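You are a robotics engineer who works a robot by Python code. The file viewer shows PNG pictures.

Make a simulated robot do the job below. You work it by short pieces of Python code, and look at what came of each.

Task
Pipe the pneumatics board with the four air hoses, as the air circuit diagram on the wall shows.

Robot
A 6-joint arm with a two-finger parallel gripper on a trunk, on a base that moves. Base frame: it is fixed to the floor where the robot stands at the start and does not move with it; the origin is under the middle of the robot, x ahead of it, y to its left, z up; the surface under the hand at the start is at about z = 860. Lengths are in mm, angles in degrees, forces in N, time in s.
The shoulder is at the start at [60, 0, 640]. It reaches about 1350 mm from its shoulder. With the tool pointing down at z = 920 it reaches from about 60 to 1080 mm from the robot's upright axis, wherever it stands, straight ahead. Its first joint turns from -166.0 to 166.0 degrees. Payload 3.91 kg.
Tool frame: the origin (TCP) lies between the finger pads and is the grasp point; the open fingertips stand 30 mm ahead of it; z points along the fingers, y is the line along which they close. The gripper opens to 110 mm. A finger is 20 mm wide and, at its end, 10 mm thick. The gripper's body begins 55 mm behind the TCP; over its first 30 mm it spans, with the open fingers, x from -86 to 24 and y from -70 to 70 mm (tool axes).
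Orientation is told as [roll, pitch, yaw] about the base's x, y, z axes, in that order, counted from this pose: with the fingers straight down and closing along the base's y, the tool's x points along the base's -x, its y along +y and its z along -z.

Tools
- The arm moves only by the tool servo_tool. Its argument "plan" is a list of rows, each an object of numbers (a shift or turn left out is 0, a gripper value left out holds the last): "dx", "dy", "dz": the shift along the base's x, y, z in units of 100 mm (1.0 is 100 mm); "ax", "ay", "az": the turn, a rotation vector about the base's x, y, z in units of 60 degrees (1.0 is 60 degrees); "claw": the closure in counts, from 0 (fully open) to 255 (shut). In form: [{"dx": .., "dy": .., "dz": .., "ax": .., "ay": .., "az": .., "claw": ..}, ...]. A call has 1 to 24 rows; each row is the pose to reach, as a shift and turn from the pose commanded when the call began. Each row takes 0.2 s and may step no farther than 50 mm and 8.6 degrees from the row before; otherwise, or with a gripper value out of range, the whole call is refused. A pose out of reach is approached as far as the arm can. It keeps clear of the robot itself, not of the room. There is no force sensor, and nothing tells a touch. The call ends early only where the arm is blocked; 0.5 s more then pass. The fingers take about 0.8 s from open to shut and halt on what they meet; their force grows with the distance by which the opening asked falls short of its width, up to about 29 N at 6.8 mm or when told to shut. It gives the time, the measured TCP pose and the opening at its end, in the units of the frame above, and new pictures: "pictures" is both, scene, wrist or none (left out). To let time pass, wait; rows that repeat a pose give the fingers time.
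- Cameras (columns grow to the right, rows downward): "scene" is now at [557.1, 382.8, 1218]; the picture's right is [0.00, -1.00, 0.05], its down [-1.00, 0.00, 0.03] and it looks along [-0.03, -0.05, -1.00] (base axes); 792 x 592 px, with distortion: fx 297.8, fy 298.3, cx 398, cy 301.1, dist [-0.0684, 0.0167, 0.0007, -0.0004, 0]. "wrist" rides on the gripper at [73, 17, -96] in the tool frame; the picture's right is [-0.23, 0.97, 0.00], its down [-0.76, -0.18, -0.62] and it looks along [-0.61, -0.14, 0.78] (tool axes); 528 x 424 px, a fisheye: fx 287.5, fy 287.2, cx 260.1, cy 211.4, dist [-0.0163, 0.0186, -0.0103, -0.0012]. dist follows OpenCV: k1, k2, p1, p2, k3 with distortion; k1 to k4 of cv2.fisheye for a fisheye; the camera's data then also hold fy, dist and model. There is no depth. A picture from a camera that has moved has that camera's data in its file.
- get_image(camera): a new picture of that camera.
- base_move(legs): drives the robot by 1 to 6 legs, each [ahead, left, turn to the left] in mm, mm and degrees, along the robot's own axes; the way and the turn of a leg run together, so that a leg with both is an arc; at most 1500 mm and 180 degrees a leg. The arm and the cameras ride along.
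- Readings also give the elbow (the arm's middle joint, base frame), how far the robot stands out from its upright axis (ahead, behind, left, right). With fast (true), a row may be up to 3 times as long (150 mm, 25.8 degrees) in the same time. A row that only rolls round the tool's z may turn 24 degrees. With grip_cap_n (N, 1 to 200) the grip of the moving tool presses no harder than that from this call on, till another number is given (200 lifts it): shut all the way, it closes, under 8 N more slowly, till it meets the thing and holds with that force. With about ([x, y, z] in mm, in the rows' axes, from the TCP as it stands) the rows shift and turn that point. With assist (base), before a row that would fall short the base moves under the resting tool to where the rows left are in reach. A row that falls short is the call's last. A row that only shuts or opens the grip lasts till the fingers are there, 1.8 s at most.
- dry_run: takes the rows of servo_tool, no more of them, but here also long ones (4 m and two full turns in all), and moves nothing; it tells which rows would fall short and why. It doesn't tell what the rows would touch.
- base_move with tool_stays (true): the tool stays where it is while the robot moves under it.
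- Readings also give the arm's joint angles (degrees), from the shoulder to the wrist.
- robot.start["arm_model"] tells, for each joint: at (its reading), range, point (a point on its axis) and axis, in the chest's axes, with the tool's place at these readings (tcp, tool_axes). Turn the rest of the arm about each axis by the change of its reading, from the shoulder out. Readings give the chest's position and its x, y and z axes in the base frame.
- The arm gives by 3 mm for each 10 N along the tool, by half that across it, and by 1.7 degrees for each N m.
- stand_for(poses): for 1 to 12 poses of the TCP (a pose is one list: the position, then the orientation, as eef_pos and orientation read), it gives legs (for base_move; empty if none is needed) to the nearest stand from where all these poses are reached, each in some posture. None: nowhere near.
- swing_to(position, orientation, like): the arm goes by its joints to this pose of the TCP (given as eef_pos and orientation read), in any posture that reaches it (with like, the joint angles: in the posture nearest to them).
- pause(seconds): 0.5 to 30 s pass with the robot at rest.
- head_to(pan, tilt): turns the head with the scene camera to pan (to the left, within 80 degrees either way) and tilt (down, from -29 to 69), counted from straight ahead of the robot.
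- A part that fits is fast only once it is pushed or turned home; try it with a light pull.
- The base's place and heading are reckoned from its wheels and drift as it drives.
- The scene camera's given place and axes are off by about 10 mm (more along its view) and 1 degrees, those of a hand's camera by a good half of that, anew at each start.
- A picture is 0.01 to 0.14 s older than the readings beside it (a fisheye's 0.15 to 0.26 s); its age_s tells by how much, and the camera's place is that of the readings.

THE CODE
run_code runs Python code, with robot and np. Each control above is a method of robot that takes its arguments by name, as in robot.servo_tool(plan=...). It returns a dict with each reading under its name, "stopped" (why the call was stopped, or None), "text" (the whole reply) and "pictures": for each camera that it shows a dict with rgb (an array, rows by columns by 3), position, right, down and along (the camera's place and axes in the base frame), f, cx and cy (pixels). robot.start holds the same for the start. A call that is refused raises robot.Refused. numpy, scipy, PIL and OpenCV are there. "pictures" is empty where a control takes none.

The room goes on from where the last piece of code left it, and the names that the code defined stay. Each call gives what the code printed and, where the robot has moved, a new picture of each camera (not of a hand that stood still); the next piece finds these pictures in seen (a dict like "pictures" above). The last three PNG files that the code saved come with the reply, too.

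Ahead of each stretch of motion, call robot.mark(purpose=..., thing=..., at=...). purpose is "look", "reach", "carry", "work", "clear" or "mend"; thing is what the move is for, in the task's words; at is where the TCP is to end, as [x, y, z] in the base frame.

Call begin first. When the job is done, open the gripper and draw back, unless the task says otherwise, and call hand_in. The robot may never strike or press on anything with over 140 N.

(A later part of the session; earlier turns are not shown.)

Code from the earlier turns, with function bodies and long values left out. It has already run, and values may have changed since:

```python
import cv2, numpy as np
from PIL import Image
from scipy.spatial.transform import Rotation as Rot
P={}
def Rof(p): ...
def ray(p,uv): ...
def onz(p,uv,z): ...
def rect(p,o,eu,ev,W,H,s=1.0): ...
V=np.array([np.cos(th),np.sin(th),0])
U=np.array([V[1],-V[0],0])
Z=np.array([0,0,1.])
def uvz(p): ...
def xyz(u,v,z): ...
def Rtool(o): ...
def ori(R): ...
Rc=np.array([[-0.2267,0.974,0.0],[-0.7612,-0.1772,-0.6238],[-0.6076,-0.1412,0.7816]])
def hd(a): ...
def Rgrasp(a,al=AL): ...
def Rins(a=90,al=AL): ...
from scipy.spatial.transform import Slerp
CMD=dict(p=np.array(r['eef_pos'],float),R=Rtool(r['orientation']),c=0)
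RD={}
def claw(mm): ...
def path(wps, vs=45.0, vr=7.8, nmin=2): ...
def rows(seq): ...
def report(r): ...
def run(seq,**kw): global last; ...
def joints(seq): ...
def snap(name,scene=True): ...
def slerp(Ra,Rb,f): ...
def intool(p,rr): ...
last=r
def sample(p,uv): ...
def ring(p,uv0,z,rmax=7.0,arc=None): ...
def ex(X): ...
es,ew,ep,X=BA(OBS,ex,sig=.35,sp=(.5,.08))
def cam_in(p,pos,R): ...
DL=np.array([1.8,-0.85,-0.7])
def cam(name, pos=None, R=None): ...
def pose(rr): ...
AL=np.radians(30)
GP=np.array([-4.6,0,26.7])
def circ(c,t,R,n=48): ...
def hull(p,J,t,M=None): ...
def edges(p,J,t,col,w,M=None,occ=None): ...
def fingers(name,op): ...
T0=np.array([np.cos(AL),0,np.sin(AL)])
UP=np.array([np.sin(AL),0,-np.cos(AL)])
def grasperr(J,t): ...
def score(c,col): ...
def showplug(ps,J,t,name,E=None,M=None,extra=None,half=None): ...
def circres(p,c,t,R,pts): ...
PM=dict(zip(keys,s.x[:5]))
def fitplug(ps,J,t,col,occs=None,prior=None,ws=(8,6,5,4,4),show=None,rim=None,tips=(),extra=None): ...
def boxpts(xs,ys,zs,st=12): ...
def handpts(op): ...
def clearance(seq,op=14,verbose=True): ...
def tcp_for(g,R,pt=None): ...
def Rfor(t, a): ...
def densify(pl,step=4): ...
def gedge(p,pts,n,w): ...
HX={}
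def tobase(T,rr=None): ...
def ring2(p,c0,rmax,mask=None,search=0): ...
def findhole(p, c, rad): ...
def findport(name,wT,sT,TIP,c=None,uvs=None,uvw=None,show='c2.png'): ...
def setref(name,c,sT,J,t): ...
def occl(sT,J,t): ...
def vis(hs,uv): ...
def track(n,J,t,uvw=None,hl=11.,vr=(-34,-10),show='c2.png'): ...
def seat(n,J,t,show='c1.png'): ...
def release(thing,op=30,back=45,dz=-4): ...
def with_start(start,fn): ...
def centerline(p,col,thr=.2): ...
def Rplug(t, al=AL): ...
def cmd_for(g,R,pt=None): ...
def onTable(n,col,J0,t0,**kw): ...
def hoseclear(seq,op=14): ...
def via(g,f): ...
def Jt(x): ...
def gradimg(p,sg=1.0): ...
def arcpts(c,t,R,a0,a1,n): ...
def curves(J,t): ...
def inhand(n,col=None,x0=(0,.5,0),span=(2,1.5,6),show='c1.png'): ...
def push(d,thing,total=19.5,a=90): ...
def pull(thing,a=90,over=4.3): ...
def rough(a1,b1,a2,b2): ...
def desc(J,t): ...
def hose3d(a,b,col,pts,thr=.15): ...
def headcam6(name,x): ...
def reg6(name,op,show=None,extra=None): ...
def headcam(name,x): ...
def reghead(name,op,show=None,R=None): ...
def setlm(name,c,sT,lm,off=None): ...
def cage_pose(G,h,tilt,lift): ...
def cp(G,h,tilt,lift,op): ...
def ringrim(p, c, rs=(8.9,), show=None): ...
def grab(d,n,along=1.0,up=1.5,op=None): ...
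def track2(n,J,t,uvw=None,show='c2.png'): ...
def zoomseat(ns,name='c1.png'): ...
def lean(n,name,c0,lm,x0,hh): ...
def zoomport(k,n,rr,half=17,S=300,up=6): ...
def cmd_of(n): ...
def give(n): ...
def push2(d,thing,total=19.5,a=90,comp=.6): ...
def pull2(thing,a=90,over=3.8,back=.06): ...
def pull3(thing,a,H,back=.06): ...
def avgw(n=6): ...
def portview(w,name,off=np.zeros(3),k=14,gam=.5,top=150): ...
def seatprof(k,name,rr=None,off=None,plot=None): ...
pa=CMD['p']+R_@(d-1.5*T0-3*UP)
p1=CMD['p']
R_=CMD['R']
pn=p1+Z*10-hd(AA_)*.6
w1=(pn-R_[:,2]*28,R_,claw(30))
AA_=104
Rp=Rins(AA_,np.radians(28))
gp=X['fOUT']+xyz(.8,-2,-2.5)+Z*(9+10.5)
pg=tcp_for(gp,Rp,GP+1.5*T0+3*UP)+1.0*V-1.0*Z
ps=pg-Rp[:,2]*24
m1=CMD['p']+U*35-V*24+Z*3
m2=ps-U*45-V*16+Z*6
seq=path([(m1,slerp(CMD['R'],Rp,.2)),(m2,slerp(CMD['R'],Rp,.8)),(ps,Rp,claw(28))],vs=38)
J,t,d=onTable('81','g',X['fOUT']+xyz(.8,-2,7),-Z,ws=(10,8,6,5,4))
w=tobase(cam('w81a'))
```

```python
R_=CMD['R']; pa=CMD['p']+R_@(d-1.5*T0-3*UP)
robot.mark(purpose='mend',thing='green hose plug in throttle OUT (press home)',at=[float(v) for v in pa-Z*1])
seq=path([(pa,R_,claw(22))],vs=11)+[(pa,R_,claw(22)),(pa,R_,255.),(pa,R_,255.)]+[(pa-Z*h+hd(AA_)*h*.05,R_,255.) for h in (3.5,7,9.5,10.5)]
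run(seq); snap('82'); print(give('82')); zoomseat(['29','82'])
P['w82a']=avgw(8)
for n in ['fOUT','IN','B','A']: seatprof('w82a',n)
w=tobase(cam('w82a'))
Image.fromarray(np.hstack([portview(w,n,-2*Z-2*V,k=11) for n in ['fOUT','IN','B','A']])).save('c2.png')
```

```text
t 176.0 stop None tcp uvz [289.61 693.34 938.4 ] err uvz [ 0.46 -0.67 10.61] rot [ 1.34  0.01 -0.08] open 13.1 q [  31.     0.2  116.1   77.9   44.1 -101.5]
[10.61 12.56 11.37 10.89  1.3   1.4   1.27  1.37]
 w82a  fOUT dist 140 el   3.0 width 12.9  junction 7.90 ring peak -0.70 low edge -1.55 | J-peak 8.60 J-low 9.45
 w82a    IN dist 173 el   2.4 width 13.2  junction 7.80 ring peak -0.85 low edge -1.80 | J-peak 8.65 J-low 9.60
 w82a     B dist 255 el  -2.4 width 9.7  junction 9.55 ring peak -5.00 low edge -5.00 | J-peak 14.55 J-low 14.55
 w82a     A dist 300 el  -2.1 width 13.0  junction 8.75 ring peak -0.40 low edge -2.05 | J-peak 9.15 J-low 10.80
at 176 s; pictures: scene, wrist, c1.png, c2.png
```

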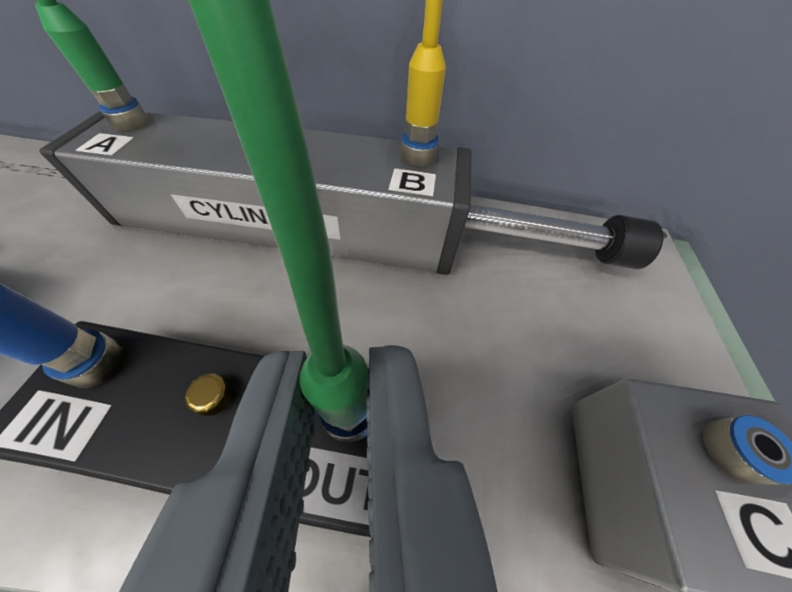

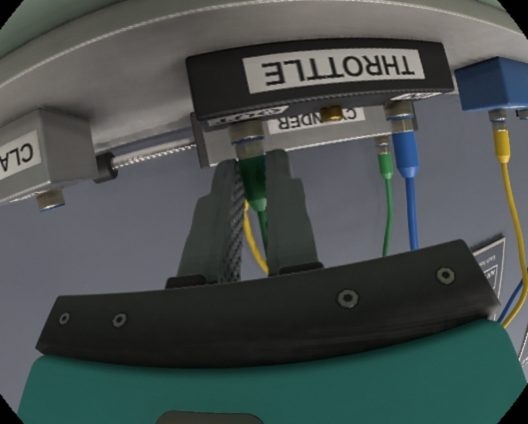

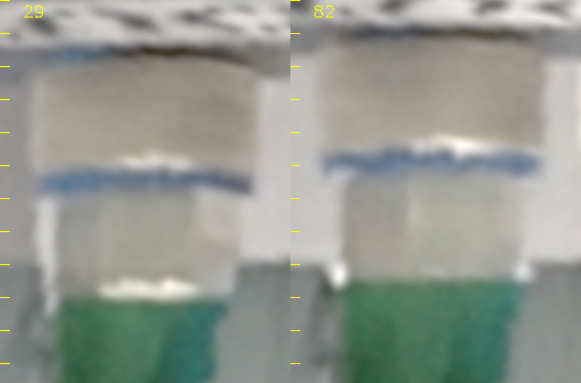

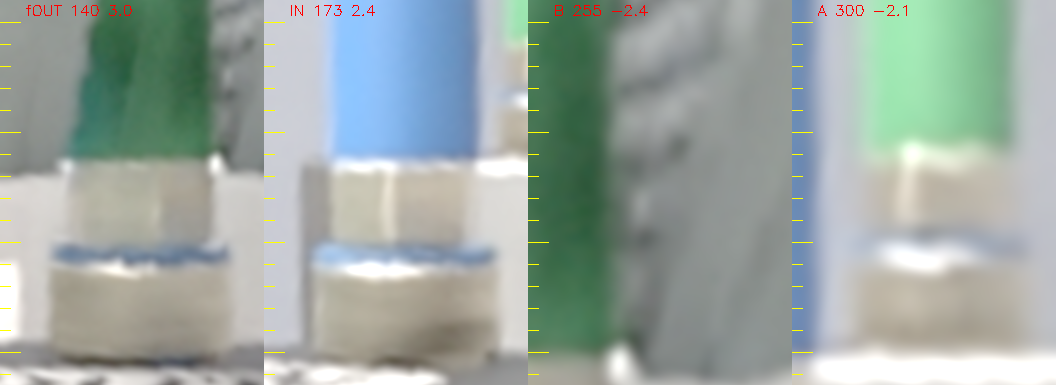

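```python
for k in ['w69','w70']:
    w=tobase(cam(k),RD[k]); print(k,[np.round(uvz(onz(w,uv,867)),1).tolist() for uv in ([(497,267),(516,277),(526,283)] if k=='w69' else [(503,267),(522,277)])])
print([k for k in P.keys()])
ims=[]
for k in ['w5','w21','w31','w38','w48','w68']:
    w=tobase(cam(k),RD[k]); im=rect(w,xyz(-440,560,866),U,-V,600,140,2); ims.append(im[:278,:1198])
Image.fromarray(np.vstack(ims)).save('c1.png')
```

```text
w69 [[64.2, 462.4, 867.0], [32.9, 460.5, 867.0], [12.8, 459.7, 867.0]]
w70 [[67.8, 462.7, 867.0], [37.0, 460.6, 867.0]]
['s0', 'w0', 's1', 's2', 's3', 's4', 'w1', 'w5', 's5', 'w6', 's6', 'w7', 's7', 'w8', 's8', 'w9', 's9', 'w10', 's10', 'w11', 's11', 'w12', 's12', 'w13', 's13', 'w14', 's14', 'w15', 's15', 'w16', 's16', 'w17', 's17', 'w18', 's18', 'w19', 's19', 'w20', 's20', 'w21', 's21', 'w22', 's22', 'w23', 's23', 'w24', 's24', 'w25', 's25', 'w26', 's26', 'w27', 's27', 'w28', 's28', 'w29', 's29', 'w30', 's30', 'w31', 's31', 'w32', 's32', 'w33', 's33', 'w34', 's34', 'w35', 's35', 'w36', 's36', 'w37', 's37', 'w38', 's38', 'w39', 's39', 'w40', 's40', 'w41', 's41', 'w42', 's42', 'w43', 's43', 'w44', 's44', 'w45', 's45', 'w46', 's46', 'w47', 's47', 'w48', 's48', 'w49', 's49', 'w50', 's50', 'w51', 's51', 'w52', 's52', 'w53', 's53', 'w54', 's54', 'w55', 's55', 'w56', 's56', 'w57', 's57', 'w58', 's58', 'w59', 's59', 'w60', 's60', 'w61', 's61', 'w62', 's62', 'w63', 's63', 'w64', 's64', 'w65', 's65', 'w66', 's66', 'w67', 's67', 'w68', 's68', 'w69', 's69', 'w70', 's70', 'w71', 's71', 'w72', 's72', 'w73', 's73', 'w74', 's74', 'w75', 's75', 'w76', 's76', 'w76a', 'w77', 's77', 'w77a', 'w78', 's78', 'w78a', 'w79', 's79', 'w79a', 'w80', 's80', 'w80a', 'w81', 's81', 'w81a', 'w82', 's82', 'w82a']
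at 176 s; pictures: c1.png
```

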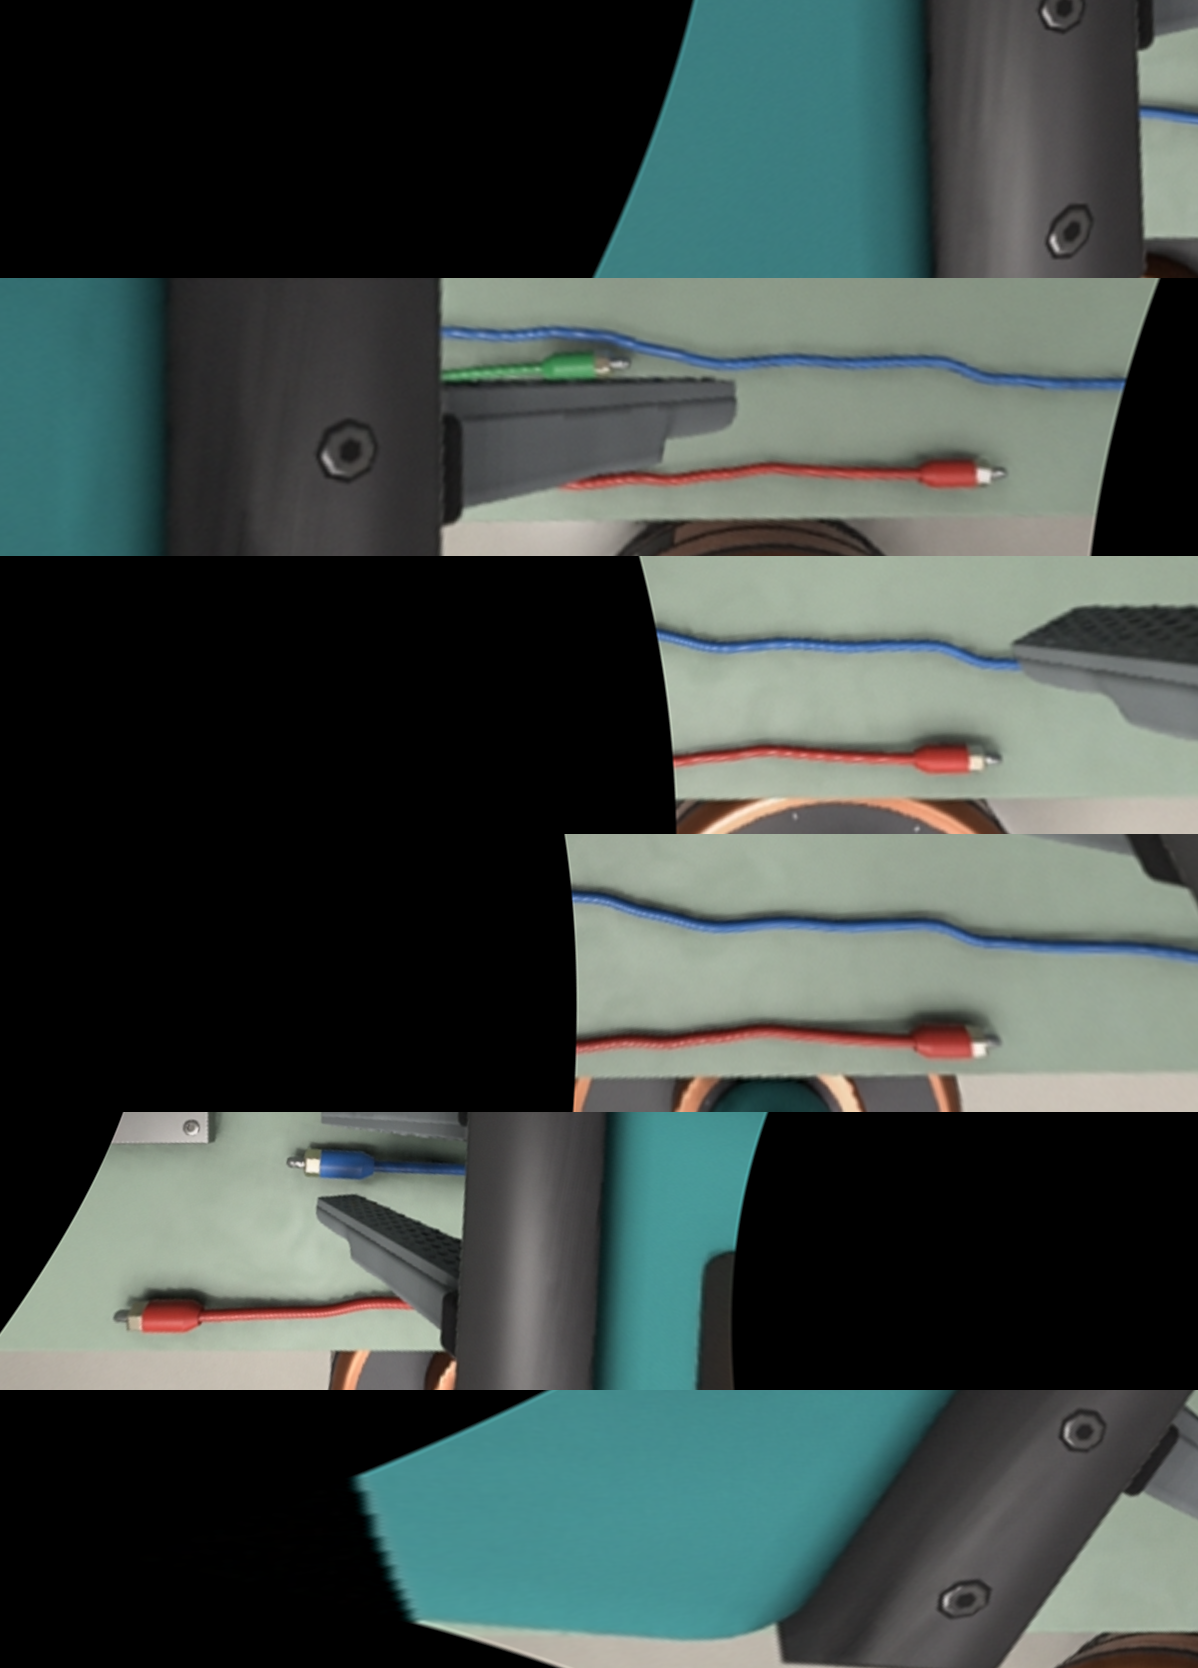

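```python
p1=CMD['p']; R_=CMD['R']; pn=p1+Z*10-hd(AA_)*.6
pre=[(p1+Z*5.5,R_,255.),(pn,R_,255.),(pn,R_,claw(30)),(pn,R_,claw(30))]
w1=(pn-R_[:,2]*50,R_,claw(30))
Ri=R_; Rg=Rgrasp(0)
Jr=xyz(45,459.5,868.5); tr=hd(0)
hov=tcp_for(Jr-10.5*tr+Z*18,Rg)+2*V-1*Z
seq=pre+with_start(pre[-1],lambda:path([w1,via((215,590,975),.4),via((80,490,945),.9),(hov,Rg,claw(30))]))
q=joints(seq); clearance(seq,30); hoseclear(seq,30); print(q[-1].round()); print(np.round([uvz(s_[0]) for s_ in seq]))
print([ (j['range']) for j in robot.start['arm_model']['joints']] if 'joints' in robot.start['arm_model'] else robot.start['arm_model'])
print(robot.dry_run(plan=rows(seq+[(hov-Z*18,Rg,0)]))['text'])
```

```text
rows 37 qmin [ -19.  -31.  108.  -34.   44. -100.] qmax [ 34.   1. 135.  76.  81. -60.] max step [3. 3. 4. 9. 4. 3.]
clear: finger-portfOUT 4@0, finger-throttle 9@0, finger-table 18@35, wcam-table 21@0, head-table 24@36, finger-board 36@0, body-clamp 50@0, finger-portIN 53@0
hoses: head-g 17@0, finger-g 21@1, head-b 49@13, body-g 63@0, finger-b 65@1, body-b 84@0
[-19. -16. 126. -34.  81. -67.]
[[289. 694. 933.]
 [289. 693. 938.]
 [289. 693. 938.]
 [289. 693. 938.]
 [295. 676. 948.]
 [299. 648. 963.]
 [292. 634. 971.]
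 [284. 623. 977.]
 [276. 615. 983.]
 [267. 610. 988.]
 [257. 605. 992.]
 [247. 601. 996.]
 [237. 596. 998.]
 [225. 589. 999.]
 [213. 580. 999.]
 [198. 566. 998.]
 [180. 549. 994.]
 [160. 530. 988.]
 [139. 510. 981.]
 [120. 493. 973.]
 [103. 479. 966.]
 [ 90. 470. 960.]
 [ 82. 467. 956.]
 [ 75. 466. 951.]
 [ 68. 464. 947.]
 [ 61. 463. 943.]
 [ 55. 462. 939.]
 [ 49. 462. 935.]
 [ 43. 461. 931.]
 [ 38. 461. 927.]
 [ 34. 461. 924.]
 [ 30. 461. 920.]
 [ 27. 461. 917.]
 [ 24. 461. 914.]
 [ 23. 461. 911.]
 [ 22. 461. 909.]
 [ 22. 461. 908.]]
{'at': [-44.97, -2.16, 0.0, 79.33, -0.05, 102.77, 44.96], 'range': [[-164.0, 164.0], [-84.0, 118.0], [0.0, 0.0], [2.0, 147.0], [-164.0, 164.0], [-115.0, 115.0], [-172.0, 172.0]], 'point': [[-1.1, -0.6, -149.3], [-1.4, -0.8, 0.7], [-6.6, -5.8, 178.4], [14.1, 15.3, 594.8], [127.5, 128.6, 679.2], [384.0, 384.9, 762.8], [384.2, 385.0, 692.8]], 'axis': [[0.0022, 0.0013, -1.0], [-0.7067, 0.7075, -0.0007], [0.0, 0.0, 0.0], [-0.7067, 0.7075, -0.0007], [0.6894, 0.6888, 0.2245], [-0.7066, 0.7077, -0.0015], [0.0036, 0.0015, -1.0]], 'slides': [False, False, False, False, False, False, False], 'tcp': [384.7, 385.2, 557.8], 'tool_axes': [[-1.0, 0.0, -0.0036], [0.0, 1.0, 0.0015], [0.0036, 0.0015, -1.0]]}
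Traceback (most recent call last):
  File "code136", line 11, in <module>
    print(robot.dry_run(plan=rows(seq+[(hov-Z*18,Rg,0)]))['text'])
          ~~~~~~~~~~~~~^^^^^^^^^^^^^^^^^^^^^^^^^^^^^^^^^^
Refused: the rows must be a list of 1 to 24 entries
at 176 s; pictures: none, as the robot has not moved
```

```python
def path2(wps,vs=45.,vr=7.8,ease=2.0):
    dense=path(wps,vs=vs/12,vr=vr/12); dense=[(CMD['p'],CMD['R'],CMD['c'])]+dense
    pp=np.array([d_[0] for d_ in dense]); RR=Rot.from_matrix(np.array([d_[1] for d_ in dense])); cc=np.array([d_[2] for d_ in dense])
    L=np.maximum(np.linalg.norm(np.diff(pp,axis=0),axis=1)/vs,np.degrees((RR[1:]*RR[:-1].inv()).magnitude())/vr)+1e-6; s_=np.r_[0,np.cumsum(L)]
    n=2
    while True:
        w_=np.minimum(1,np.minimum(np.arange(n)+.8,np.arange(n)[::-1]+.6)/ease)
        if w_.sum()>=s_[-1]: break
        n+=1
    tt=np.clip(np.cumsum(w_)/w_.sum()*s_[-1],0,s_[-1])
    return list(zip(np.array([np.interp(tt,s_,pp[:,i]) for i in range(3)]).T,Slerp(s_,RR)(tt).as_matrix(),np.interp(tt,s_,cc)))
seq=pre+with_start(pre[-1],lambda:path2([w1,via((235,600,965),.35),via((105,505,940),.8),(hov,Rg,claw(30))]))
q=joints(seq); clearance(seq,30); hoseclear(seq,30); print(q[-1].round()); print(np.round([uvz(s_[0]) for s_ in seq]))
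print(robot.dry_run(plan=rows(seq[:23]+[(hov-Z*18,Rg,0)]))['text'])
```

```text
rows 36 qmin [ -19.  -26.  106.  -34.   44. -100.] qmax [ 34.   1. 131.  76.  81. -63.] max step [4. 3. 4. 9. 3. 3.]
clear: finger-portfOUT 4@0, finger-throttle 9@0, finger-table 18@35, wcam-table 21@0, head-table 24@35, finger-board 36@0, body-clamp 50@0, finger-portIN 53@0
hoses: head-g 17@0, finger-g 21@4, head-b 39@14, body-g 63@0, finger-b 65@1, body-b 84@15
[-19. -16. 126. -34.  81. -67.]
[[289. 694. 933.]
 [289. 693. 938.]
 [289. 693. 938.]
 [289. 693. 938.]
 [294. 679. 946.]
 [299. 648. 962.]
 [294. 637. 968.]
 [288. 628. 973.]
 [283. 622. 977.]
 [277. 618. 981.]
 [271. 614. 984.]
 [265. 611. 986.]
 [258. 608. 988.]
 [250. 604. 989.]
 [241. 599. 990.]
 [231. 591. 990.]
 [218. 578. 988.]
 [200. 561. 984.]
 [179. 541. 979.]
 [158. 522. 972.]
 [137. 504. 966.]
 [121. 491. 960.]
 [108. 484. 955.]
 [ 98. 480. 951.]
 [ 88. 476. 947.]
 [ 79. 473. 942.]
 [ 70. 469. 938.]
 [ 62. 467. 934.]
 [ 54. 464. 930.]
 [ 47. 462. 926.]
 [ 40. 461. 923.]
 [ 35. 460. 919.]
 [ 30. 460. 915.]
 [ 25. 460. 912.]
 [ 23. 460. 909.]
 [ 22. 461. 908.]]
every row is in reach
at 176 s; pictures: scene, wrist
```

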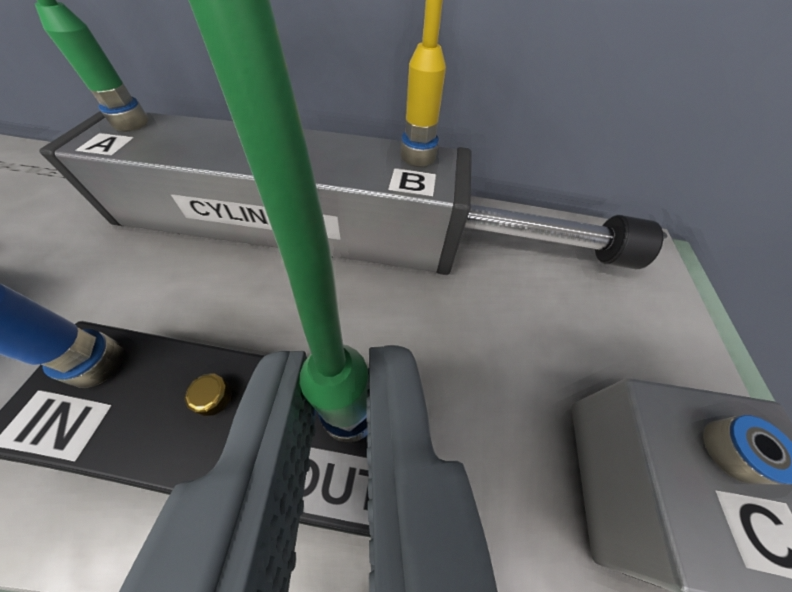

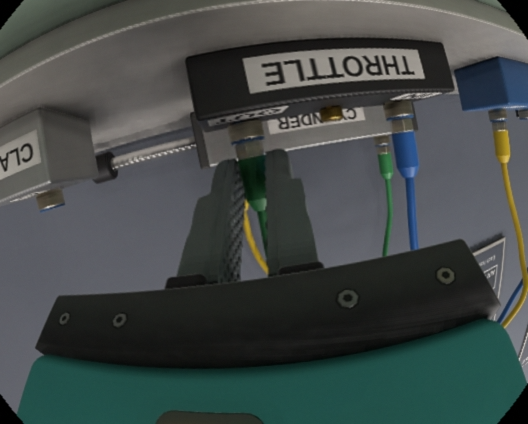

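```python
seq=pre+with_start(pre[-1],lambda:path2([w1,via((235,590,965),.68),via((110,505,935),.22),(hov,Rg,claw(30))]))
q=joints(seq); clearance(seq,30); hoseclear(seq,30); print(q[-1].round()); print(np.round([uvz(s_[0]) for s_ in seq]))
print(robot.dry_run(plan=rows(seq[:23]+[(hov-Z*18,Rg,0)]))['text'])
```

```text
rows 22 qmin [ -19.  -17.  114.  -34.   44. -100.] qmax [ 34.   1. 126.  76.  81. -67.] max step [6. 3. 2. 9. 3. 3.]
clear: finger-portfOUT 4@0, finger-throttle 9@0, finger-table 18@21, wcam-table 21@0, head-table 24@21, finger-board 36@0, body-clamp 50@0, finger-portIN 53@0
hoses: head-g 17@0, finger-g 20@4, head-b 58@0, body-g 63@0, finger-b 65@1, body-b 84@0
[-19. -16. 126. -34.  81. -67.]
[[289. 694. 933.]
 [289. 693. 938.]
 [289. 693. 938.]
 [289. 693. 938.]
 [295. 679. 946.]
 [298. 647. 963.]
 [288. 627. 971.]
 [276. 610. 977.]
 [263. 596. 981.]
 [250. 583. 984.]
 [236. 569. 984.]
 [220. 557. 984.]
 [203. 546. 981.]
 [184. 536. 978.]
 [163. 527. 975.]
 [142. 518. 970.]
 [121. 508. 964.]
 [ 99. 497. 958.]
 [ 75. 486. 946.]
 [ 50. 474. 930.]
 [ 30. 464. 914.]
 [ 22. 461. 908.]]
every row is in reach
at 176 s; pictures: scene, wrist
```

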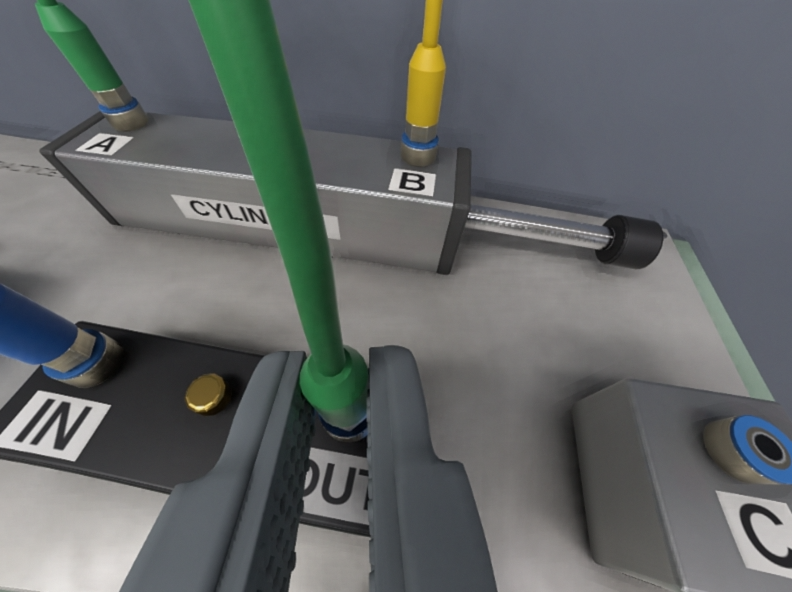

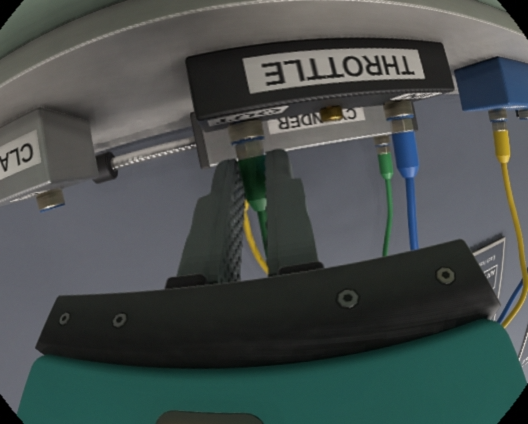

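```python
robot.mark(purpose='clear',thing='green hose plug in throttle OUT',at=[float(v) for v in w1[0]])
run(seq[:6])
robot.mark(purpose='reach',thing='right plug of the red hose',at=[float(v) for v in hov])
run(seq[6:]); snap('83')
J,t,d=onTable('83','r',Jr,tr,ws=(12,10,8,6,5,4))
```

```text
t 177.9 stop None tcp uvz [298.83 647.13 964.6 ] err uvz [0.41 0.3  1.9 ] rot [-0.01 -0.05  0.22] open 30.0 q [ 34.6  -3.7 116.4  71.   48.3 -96.8]
t 182.2 stop None tcp uvz [ 21.44 458.53 910.5 ] err uvz [-0.44 -2.12  2.1 ] rot [0.08 0.1  0.29] open 30.0 q [-18.9 -16.2 126.2 -34.2  81.2 -67.3]
head s83 [-0.02 -0.08 -0.18 -0.3 ] pred [ 0.01  0.01 -0.02] n 88 med 0.29
fit r J [-6.15 -1.37 47.43] t [0.836, 0.002, 0.549] n [86, 78] med 0.13
plug from grasp point: along -1.46, y -1.39, up -18.12; yaw 0.1 pitch -3.3
in base: J [ 44.6  460.93 869.68] t [57.28  0.16  1.58]
at 182 s; pictures: scene, wrist, c1.png
```

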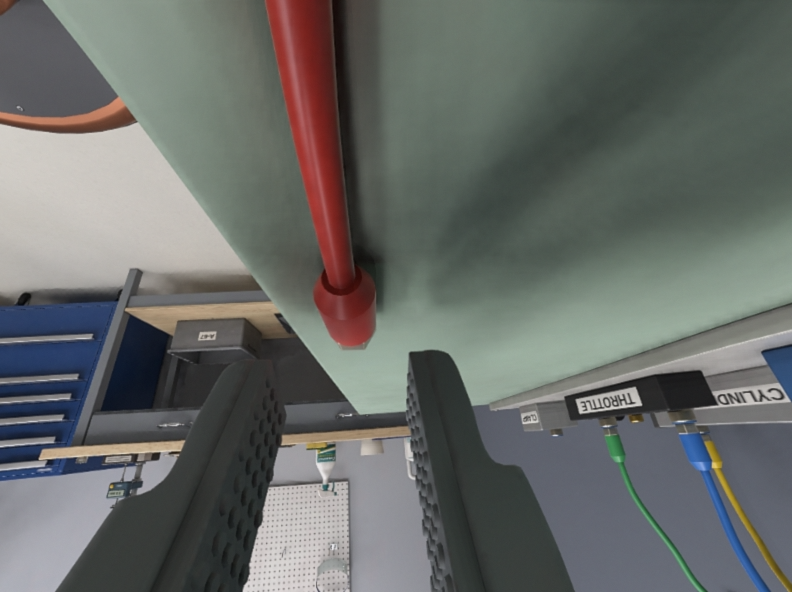

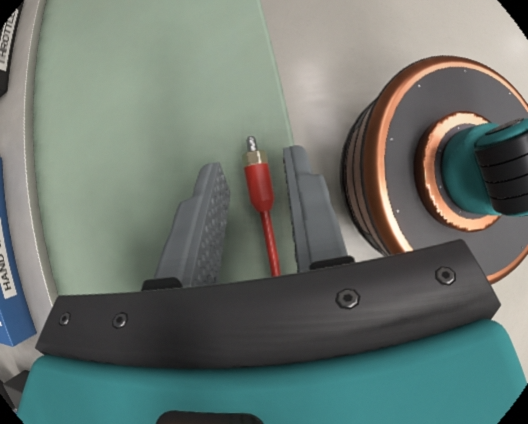

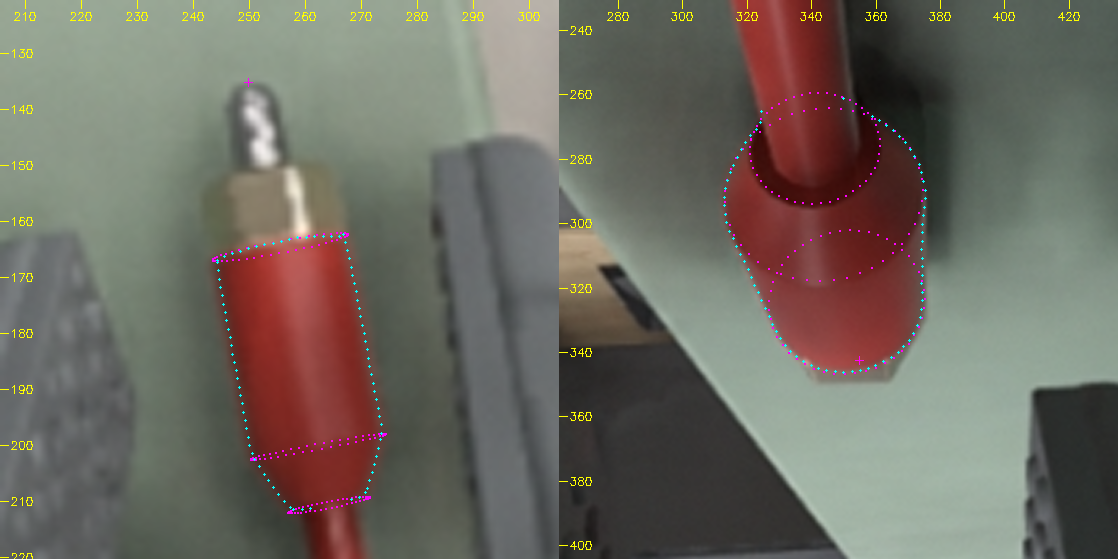

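```python
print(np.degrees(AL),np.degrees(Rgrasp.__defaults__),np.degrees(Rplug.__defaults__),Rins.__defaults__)
R0=CMD['R']; Rn=Rgrasp(0.1,np.radians(30))
gpl=CMD['p']+R0@(J-10.5*t)           # plug's grasp point in command coordinates
pa=gpl-Rn@(GP+1.2*T0+1.5*UP)
mid=pa+Z*8
seq=path([(mid,slerp(R0,Rn,.8),claw(26)),(pa,Rn,claw(22))],vs=9); clearance(seq,22)
robot.mark(purpose='reach',thing='right plug of the red hose',at=[float(v) for v in pa])
run(seq+[(pa,Rn,claw(22)),(pa,Rn,255.),(pa,Rn,255.)]); snap('84')
J,t,wT,sT=inhand('84',x0=(1.2,1.2,.5),span=(2.5,1.8,4.5))
```

```text
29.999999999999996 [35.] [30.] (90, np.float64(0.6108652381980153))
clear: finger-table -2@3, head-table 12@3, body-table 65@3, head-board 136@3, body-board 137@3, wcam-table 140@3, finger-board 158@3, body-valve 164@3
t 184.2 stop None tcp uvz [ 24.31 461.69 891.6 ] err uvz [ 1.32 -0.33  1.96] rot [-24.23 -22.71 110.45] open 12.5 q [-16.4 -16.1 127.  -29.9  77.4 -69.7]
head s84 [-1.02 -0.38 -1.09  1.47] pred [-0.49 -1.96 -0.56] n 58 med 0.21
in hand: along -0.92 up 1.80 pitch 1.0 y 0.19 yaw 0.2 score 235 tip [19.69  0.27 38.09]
at 184 s; pictures: scene, wrist, c1.png
```

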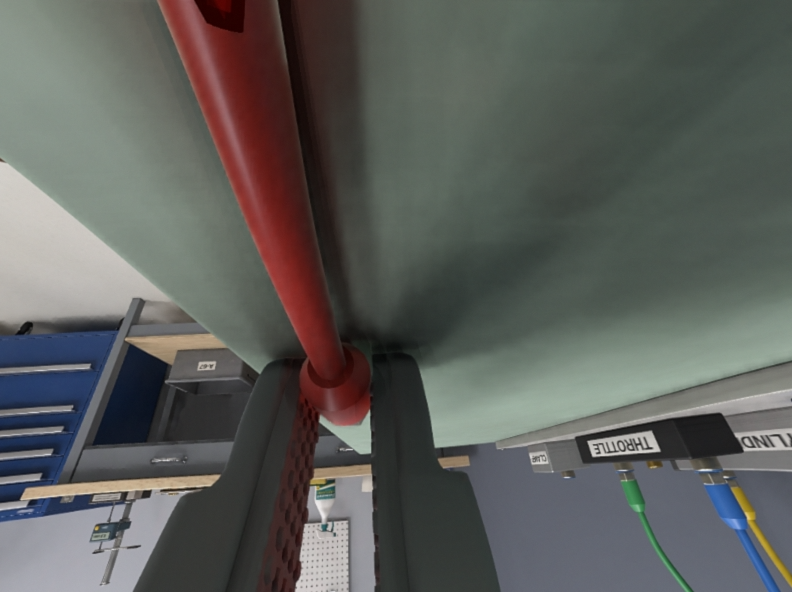

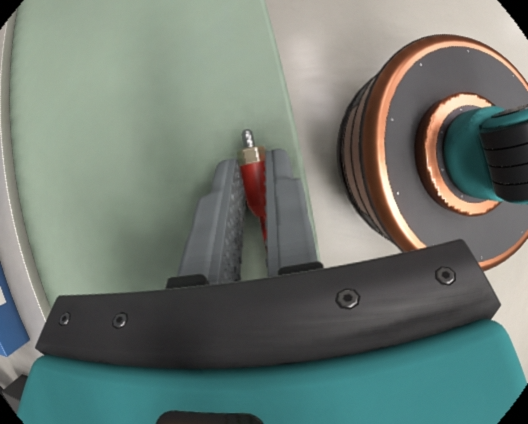

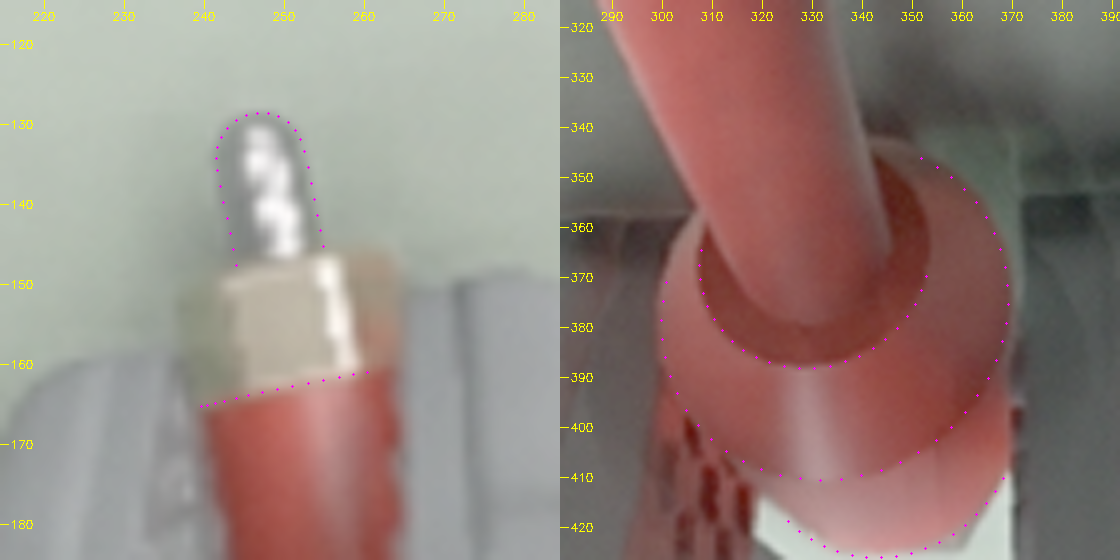

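```python
print(last['text']); print(ori(CMD['R'])); print(CMD['R']); print(Rtool(last['orientation'])); print(Rof(P['w84'])@Rc)
```

```text
clock: 184.2
eef_pos: [437.8, 148.6, 891.6]
orientation: [0.2, 29.7, 112.0]
opening: 12.5
joint angles: [-16.4, -16.1, 0.0, 127.0, -29.9, 77.4, -69.7]
elbow: [-42.6, -45.2, 1221.7]
joints allow a turn about the tool's z of: [240.0, -100.0]
robot x, y, heading: [2.4, -1.7, 16.9]
stands out: [517.0, 305.0, 305.0, 305.0]
chest position: [57.4, 18.8, 640.0]
chest axes: [[0.9566, 0.2915, -0.0016], [-0.2915, 0.9566, -0.0001], [0.0015, 0.0006, 1.0]]
head pan, tilt: [-5.5, 29.6]
[4.65 1.85 0.18]
[[ 0.32 -0.93  0.19]
 [-0.8  -0.37 -0.46]
 [ 0.5   0.   -0.87]]
[[ 0.5   0.65  0.57]
 [ 0.79 -0.61 -0.01]
 [ 0.35  0.46 -0.82]]
[[ 0.32 -0.93  0.18]
 [-0.81 -0.37 -0.46]
 [ 0.5   0.   -0.87]]
at 184 s; pictures: none, as the robot has not moved
```

```python
R0=np.diag([-1.,1,-1]); report(last); print(ori(CMD['R']))
J,t,wT,sT=inhand('84',x0=(0,1.5,.5),span=(2.5,1.8,4.5))
```

```text
t 184.2 stop None tcp uvz [ 24.31 461.69 891.6 ] err uvz [ 1.32 -0.33  1.96] rot [-0.17  0.3   0.04] open 12.5 q [-16.4 -16.1 127.  -29.9  77.4 -69.7]
[  0.    30.   111.86]
head s84 [-0.1  -0.07 -0.05  0.45] pred [0.04 0.01 0.03] n 93 med 0.21
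in hand: along -0.81 up 1.57 pitch 0.8 y 0.28 yaw -0.1 score 239 tip [19.62  0.22 38.44]
at 184 s; pictures: c1.png
```

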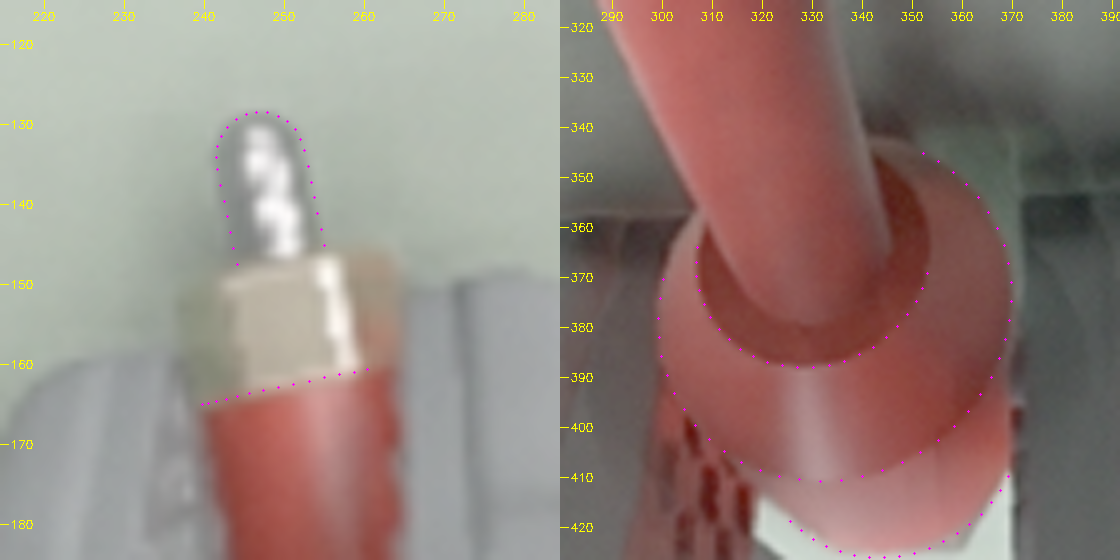

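```python
XG=[-.8,1.6,.5,.2,-.1]; J,t=Jt(XG); TIP=J+PM['Lt']*t
# refine the arches from the pictures at port 2
w=tobase(cam('w80a'),RD['w80']); s=tobase(headcam('s80',HX['s80']) if 's80' in HX else reghead('s80',29.7),RD['w80'])
print('y',[a[0] for a in hose3d(w,s,'y',[(270,200),(280,228),(290,255)])])
for k,uvs in (('w80a',[(417,180),(415,215),(410,245)]),('w67',[(263,230),(262,265)]),('w81a',[(524,250),(515,272),(503,290)]),('w82a',[(522,283),(505,318)])):
    w=tobase(cam(k),RD[k.rstrip('a')])
    for uv in uvs:
        r=ray(w,uv)[0]; print(k,uv,[np.round(uvz(w['position']+r*((vv-w['position']@V)/(r@V)))).tolist() for vv in (700,722,745)])
Rg=CMD['R']
for AA_ in (106,112):
    Ri=Rfor(t,AA_); end=tcp_for(X['p1']+Z*22+hd(AA_)*3,Ri,TIP)
    wps=[(CMD['p']+Z*22+V*3,Rg),via((28,510,935),.25),via((32,590,965),.68),via((38,680,972),.98),(end,Ri)]
    seq=path2(wps,vs=25,vr=6.5); q=joints(seq); print(q[-1].round()); clearance(seq); hoseclear(seq)
```

```text
head s80 [ 1.26 -0.68 -1.09 -0.24] pred [ 1.36 -0.64 -0.98] n 90 med 0.25
y [[82.0, 722.0, 963.0], [79.0, 720.0, 980.0], [77.0, 716.0, 996.0]]
w80a (417, 180) [[-5.0, 700.0, 967.0], [-24.0, 722.0, 971.0], [-43.0, 745.0, 975.0]]
w80a (415, 215) [[-1.0, 700.0, 988.0], [-18.0, 722.0, 995.0], [-37.0, 745.0, 1002.0]]
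w80a (410, 245) [[5.0, 700.0, 1005.0], [-12.0, 722.0, 1015.0], [-29.0, 745.0, 1026.0]]
w67 (263, 230) [[-44.0, 700.0, 954.0], [-28.0, 722.0, 961.0], [-10.0, 745.0, 968.0]]
w67 (262, 265) [[-40.0, 700.0, 970.0], [-22.0, 722.0, 981.0], [-4.0, 745.0, 992.0]]
w81a (524, 250) [[54.0, 700.0, 1047.0], [16.0, 722.0, 1065.0], [-25.0, 745.0, 1083.0]]
w81a (515, 272) [[68.0, 700.0, 1065.0], [32.0, 722.0, 1085.0], [-6.0, 745.0, 1106.0]]
w81a (503, 290) [[87.0, 700.0, 1076.0], [54.0, 722.0, 1098.0], [19.0, 745.0, 1121.0]]
w82a (522, 283) [[76.0, 700.0, 1054.0], [36.0, 722.0, 1078.0], [-6.0, 745.0, 1103.0]]
w82a (505, 318) [[96.0, 700.0, 1081.0], [60.0, 722.0, 1110.0], [22.0, 745.0, 1141.0]]
rows 22 qmin [-17. -18. 118. -30.  24. -75.] qmax [  7.  -9. 126.  64.  79. -61.] max step [2. 2. 2. 9. 4. 4.]
[  4.  -9. 120.  64.  24. -75.]
clear: finger-table 8@0, finger-portp2 20@21, head-table 22@0, finger-portp4 29@21, finger-portp1 35@21, finger-valve 46@21, body-portp2 61@21, wcam-table 70@21
hoses: head-b 8@21, finger-y 19@21, head-y 23@21, finger-b 36@21, body-y 58@21, body-b 66@21
rows 21 qmin [-17. -17. 117. -30.  31. -82.] qmax [  9.  -8. 126.  68.  79. -67.] max step [2. 2. 2. 9. 3. 4.]
[  6.  -8. 119.  68.  31. -82.]
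clear: finger-table 8@0, finger-portp2 18@20, head-table 22@0, finger-portp4 29@20, finger-portp1 35@20, finger-valve 46@20, body-portp2 56@20, wcam-table 70@20
hoses: head-b 10@20, finger-y 17@20, head-y 19@20, finger-b 36@20, body-y 54@20, body-b 66@20
at 184 s; pictures: none, as the robot has not moved
```

```python
AA_=109; Ri=Rfor(t,AA_); end=tcp_for(X['p1']+Z*22+hd(AA_)*2,Ri,TIP)
wps=[(CMD['p']+Z*22+V*3,Rg),via((28,510,935),.25),via((32,590,965),.68),via((37,680,970),.98),(end,Ri)]
seq=path2(wps,vs=25,vr=6.5); q=joints(seq); clearance(seq); hoseclear(seq)
robot.mark(purpose='carry',thing='red hose plug to valve port 1',at=[float(v) for v in end])
run(seq); snap('85')
J2,t2,wT,sT=inhand('85',x0=(-.8,1.6,1.2),span=(1.5,1.2,3))
c,d=findport('p1',wT,sT,TIP)
```

```text
rows 22 qmin [-17. -18. 117. -30.  27. -79.] qmax [  8.  -9. 126.  66.  79. -64.] max step [2. 2. 2. 9. 4. 4.]
clear: finger-table 8@0, finger-portp2 19@21, head-table 22@0, finger-portp4 30@21, finger-portp1 35@21, finger-valve 46@21, body-portp2 60@21, wcam-table 70@21
hoses: head-b 10@21, finger-y 18@21, head-y 22@21, finger-b 36@21, body-y 57@21, body-b 69@21
t 189.1 stop None tcp uvz [ 31.13 704.79 977.5 ] err uvz [-0.45 -1.4  -0.12] rot [ 0.13 -0.06  0.14] open 12.5 q [  5.3  -8.9 119.8  66.5  27.7 -79.2]
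head s85 [ 1.27 -0.57 -0.94  0.28] pred [ 1.35 -0.58 -0.95] n 95 med 0.25
in hand: along -1.22 up 1.47 pitch 0.2 y 0.32 yaw 0.1 score 208 tip [19.08  0.35 38.56]
port p1 [ 26.07 723.01 915.61] map [ 25.54 725.68 918.38] px [233.77  80.74] [356.34 427.43] res [ 0.2  -0.02] [0.26 0.03] 4.7 10.0
port - tip (u,v,z) [  1.64  -3.24 -24.69]
at 190 s; pictures: scene, wrist, c1.png, c2.png
```

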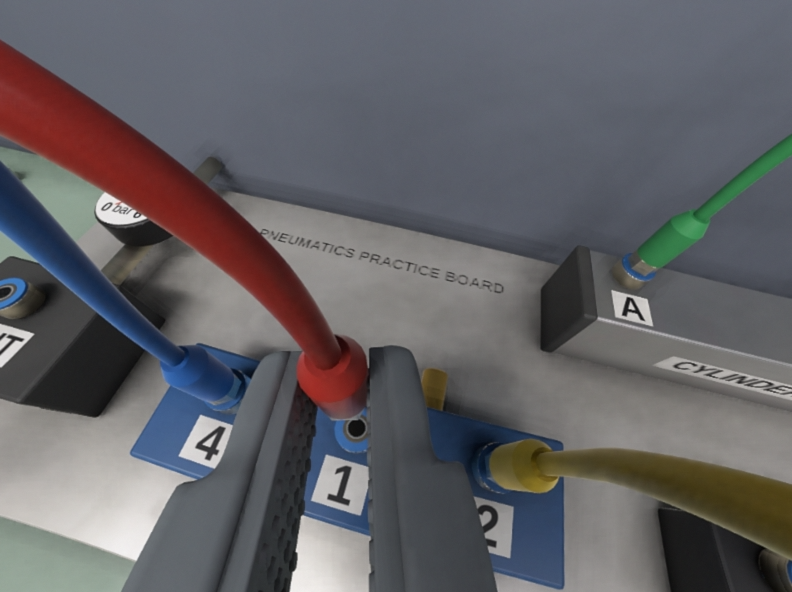

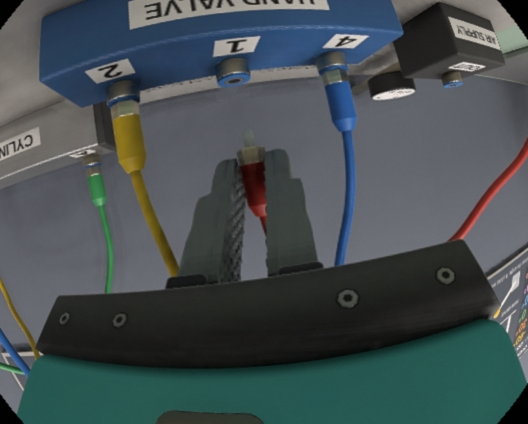

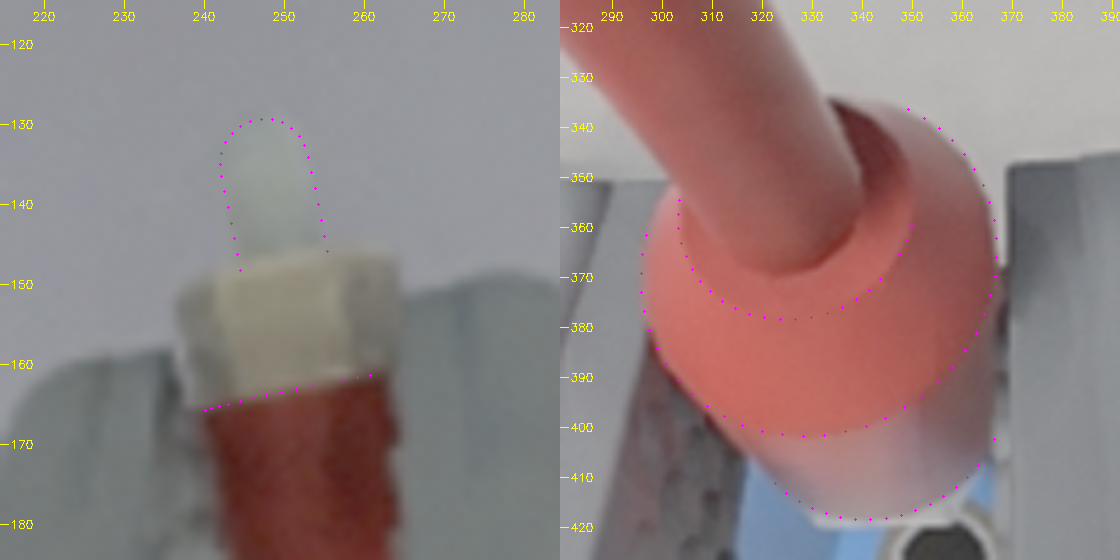

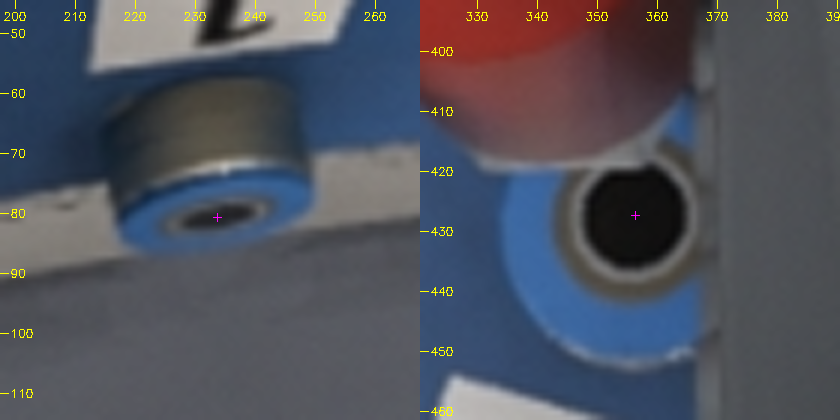

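```python
XG=[-1.15,1.45,-.2,.3,.1]; J,t=Jt(XG); TIP=J+PM['Lt']*t
p,R=pose(last); d=c-(p+R@(TIP+DL)); print(uvz(d),'axis',uvz(R@t)*57.3)
setref('p1',c,sT,J,t)
Rn=Rfor(t,AA_); tipc=CMD['p']+CMD['R']@TIP
pB=tipc+d+Z*3.5-Rn@TIP; pA=pB+Z*9
seq=path([(pA,Rn),(pB,Rn)],vs=14)
robot.mark(purpose='carry',thing='red hose plug to valve port 1',at=[float(v) for v in pB])
run(seq); snap('86'); d=track('86',J,t)
```

```text
[  1.99  -3.63 -25.04] axis [ -0.36   0.72 -57.29]
t 191.0 stop None tcp uvz [ 33.79 702.01 957.5 ] err uvz [ 0.47 -0.92  1.12] rot [0.31 0.32 0.11] open 12.5 q [  5.6  -8.6 121.6  69.2  27.2 -82.5]
head s86 [ 1.27 -0.54 -0.91  0.29] pred [ 1.35 -0.58 -0.94] n 91 med 0.23
ncc 0.989, label-u mismatch -0.94, port moved in reading [1.5  1.15 0.75] px [243.13 121.95] 4.5
port - tip (u,v,z) [ 0.8   0.56 -4.13]
at 192 s; pictures: scene, wrist, c2.png
```

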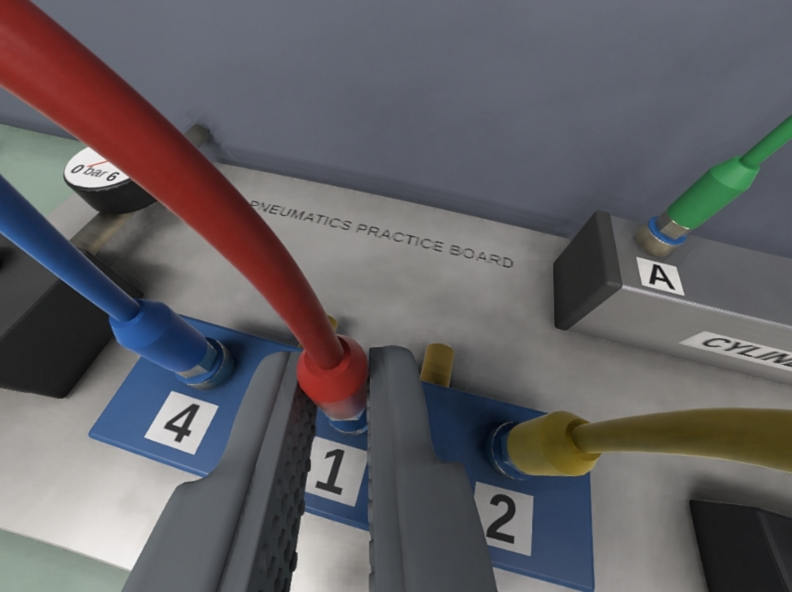

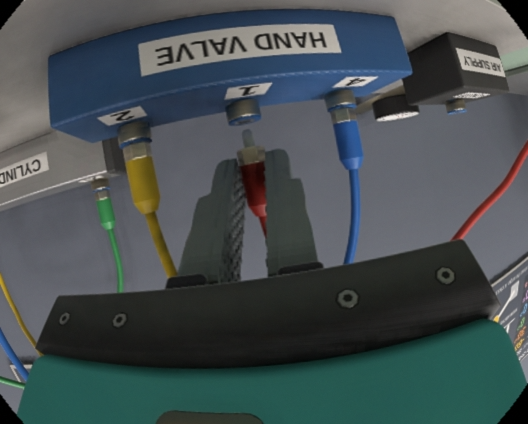

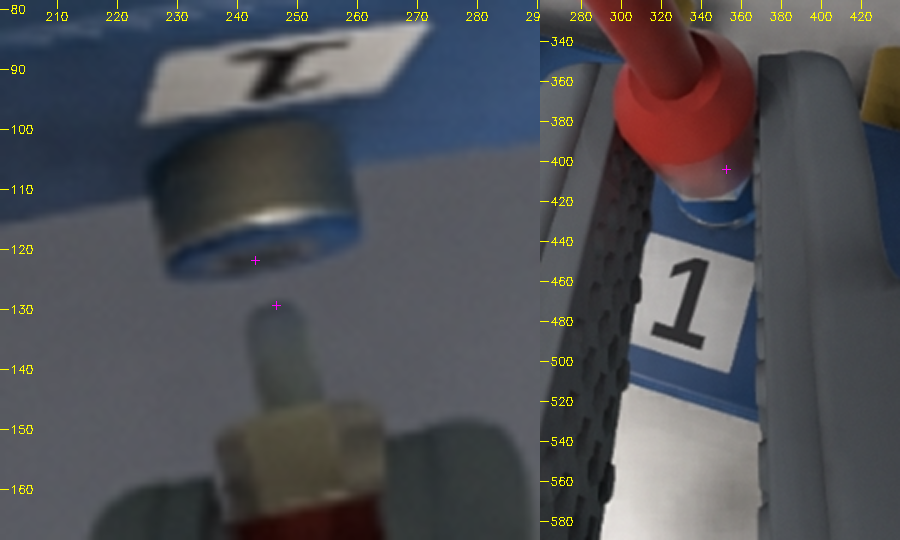

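```python
dd=xyz(.35,.45,-4.13)
push2(dd,'red hose plug into valve port 1',total=19,a=AA_)
snap('87'); print(give('86'),give('87')); seatprof('w87','p1')
pull3('red hose plug in valve port 1 (light pull check)',AA_,12.5)
snap('88'); print(give('88')); seatprof('w88','p1'); zoomseat(['87','88']); seat('88',J,t,'c2.png')
```

```text
t 193.9 stop None tcp uvz [ 33.2  701.06 943.6 ] err uvz [-0.27 -2.89 10.35] rot [1.53 0.79 0.3 ] open 12.8 q [  5.9  -7.9 123.1  76.3  27.  -90. ]
[1.12 4.05 3.5  1.6  0.4  0.43 0.14 2.36] [10.35 11.59 11.36  9.85  1.7   1.84  1.51  0.71]
  w87    p1 dist 142 el   3.7 width 11.1  junction 8.00 ring peak -0.25 low edge -1.05 | J-peak 8.25 J-low 9.05
t 194.9 stop None tcp uvz [ 32.73 701.24 942.5 ] err uvz [-0.98 -1.99 -3.25] rot [-0.32  0.32  0.35] open 12.8 q [  5.7  -8.  122.5  71.3  27.2 -85. ]
[-3.25 -0.31 -0.13 -2.48 -0.2   0.04 -0.27  2.95]
  w88    p1 dist 143 el   4.8 width 10.9  junction 7.25 ring peak -1.30 low edge -2.10 | J-peak 8.55 J-low 9.35
at 195 s; pictures: scene, wrist, c1.png, c2.png
```

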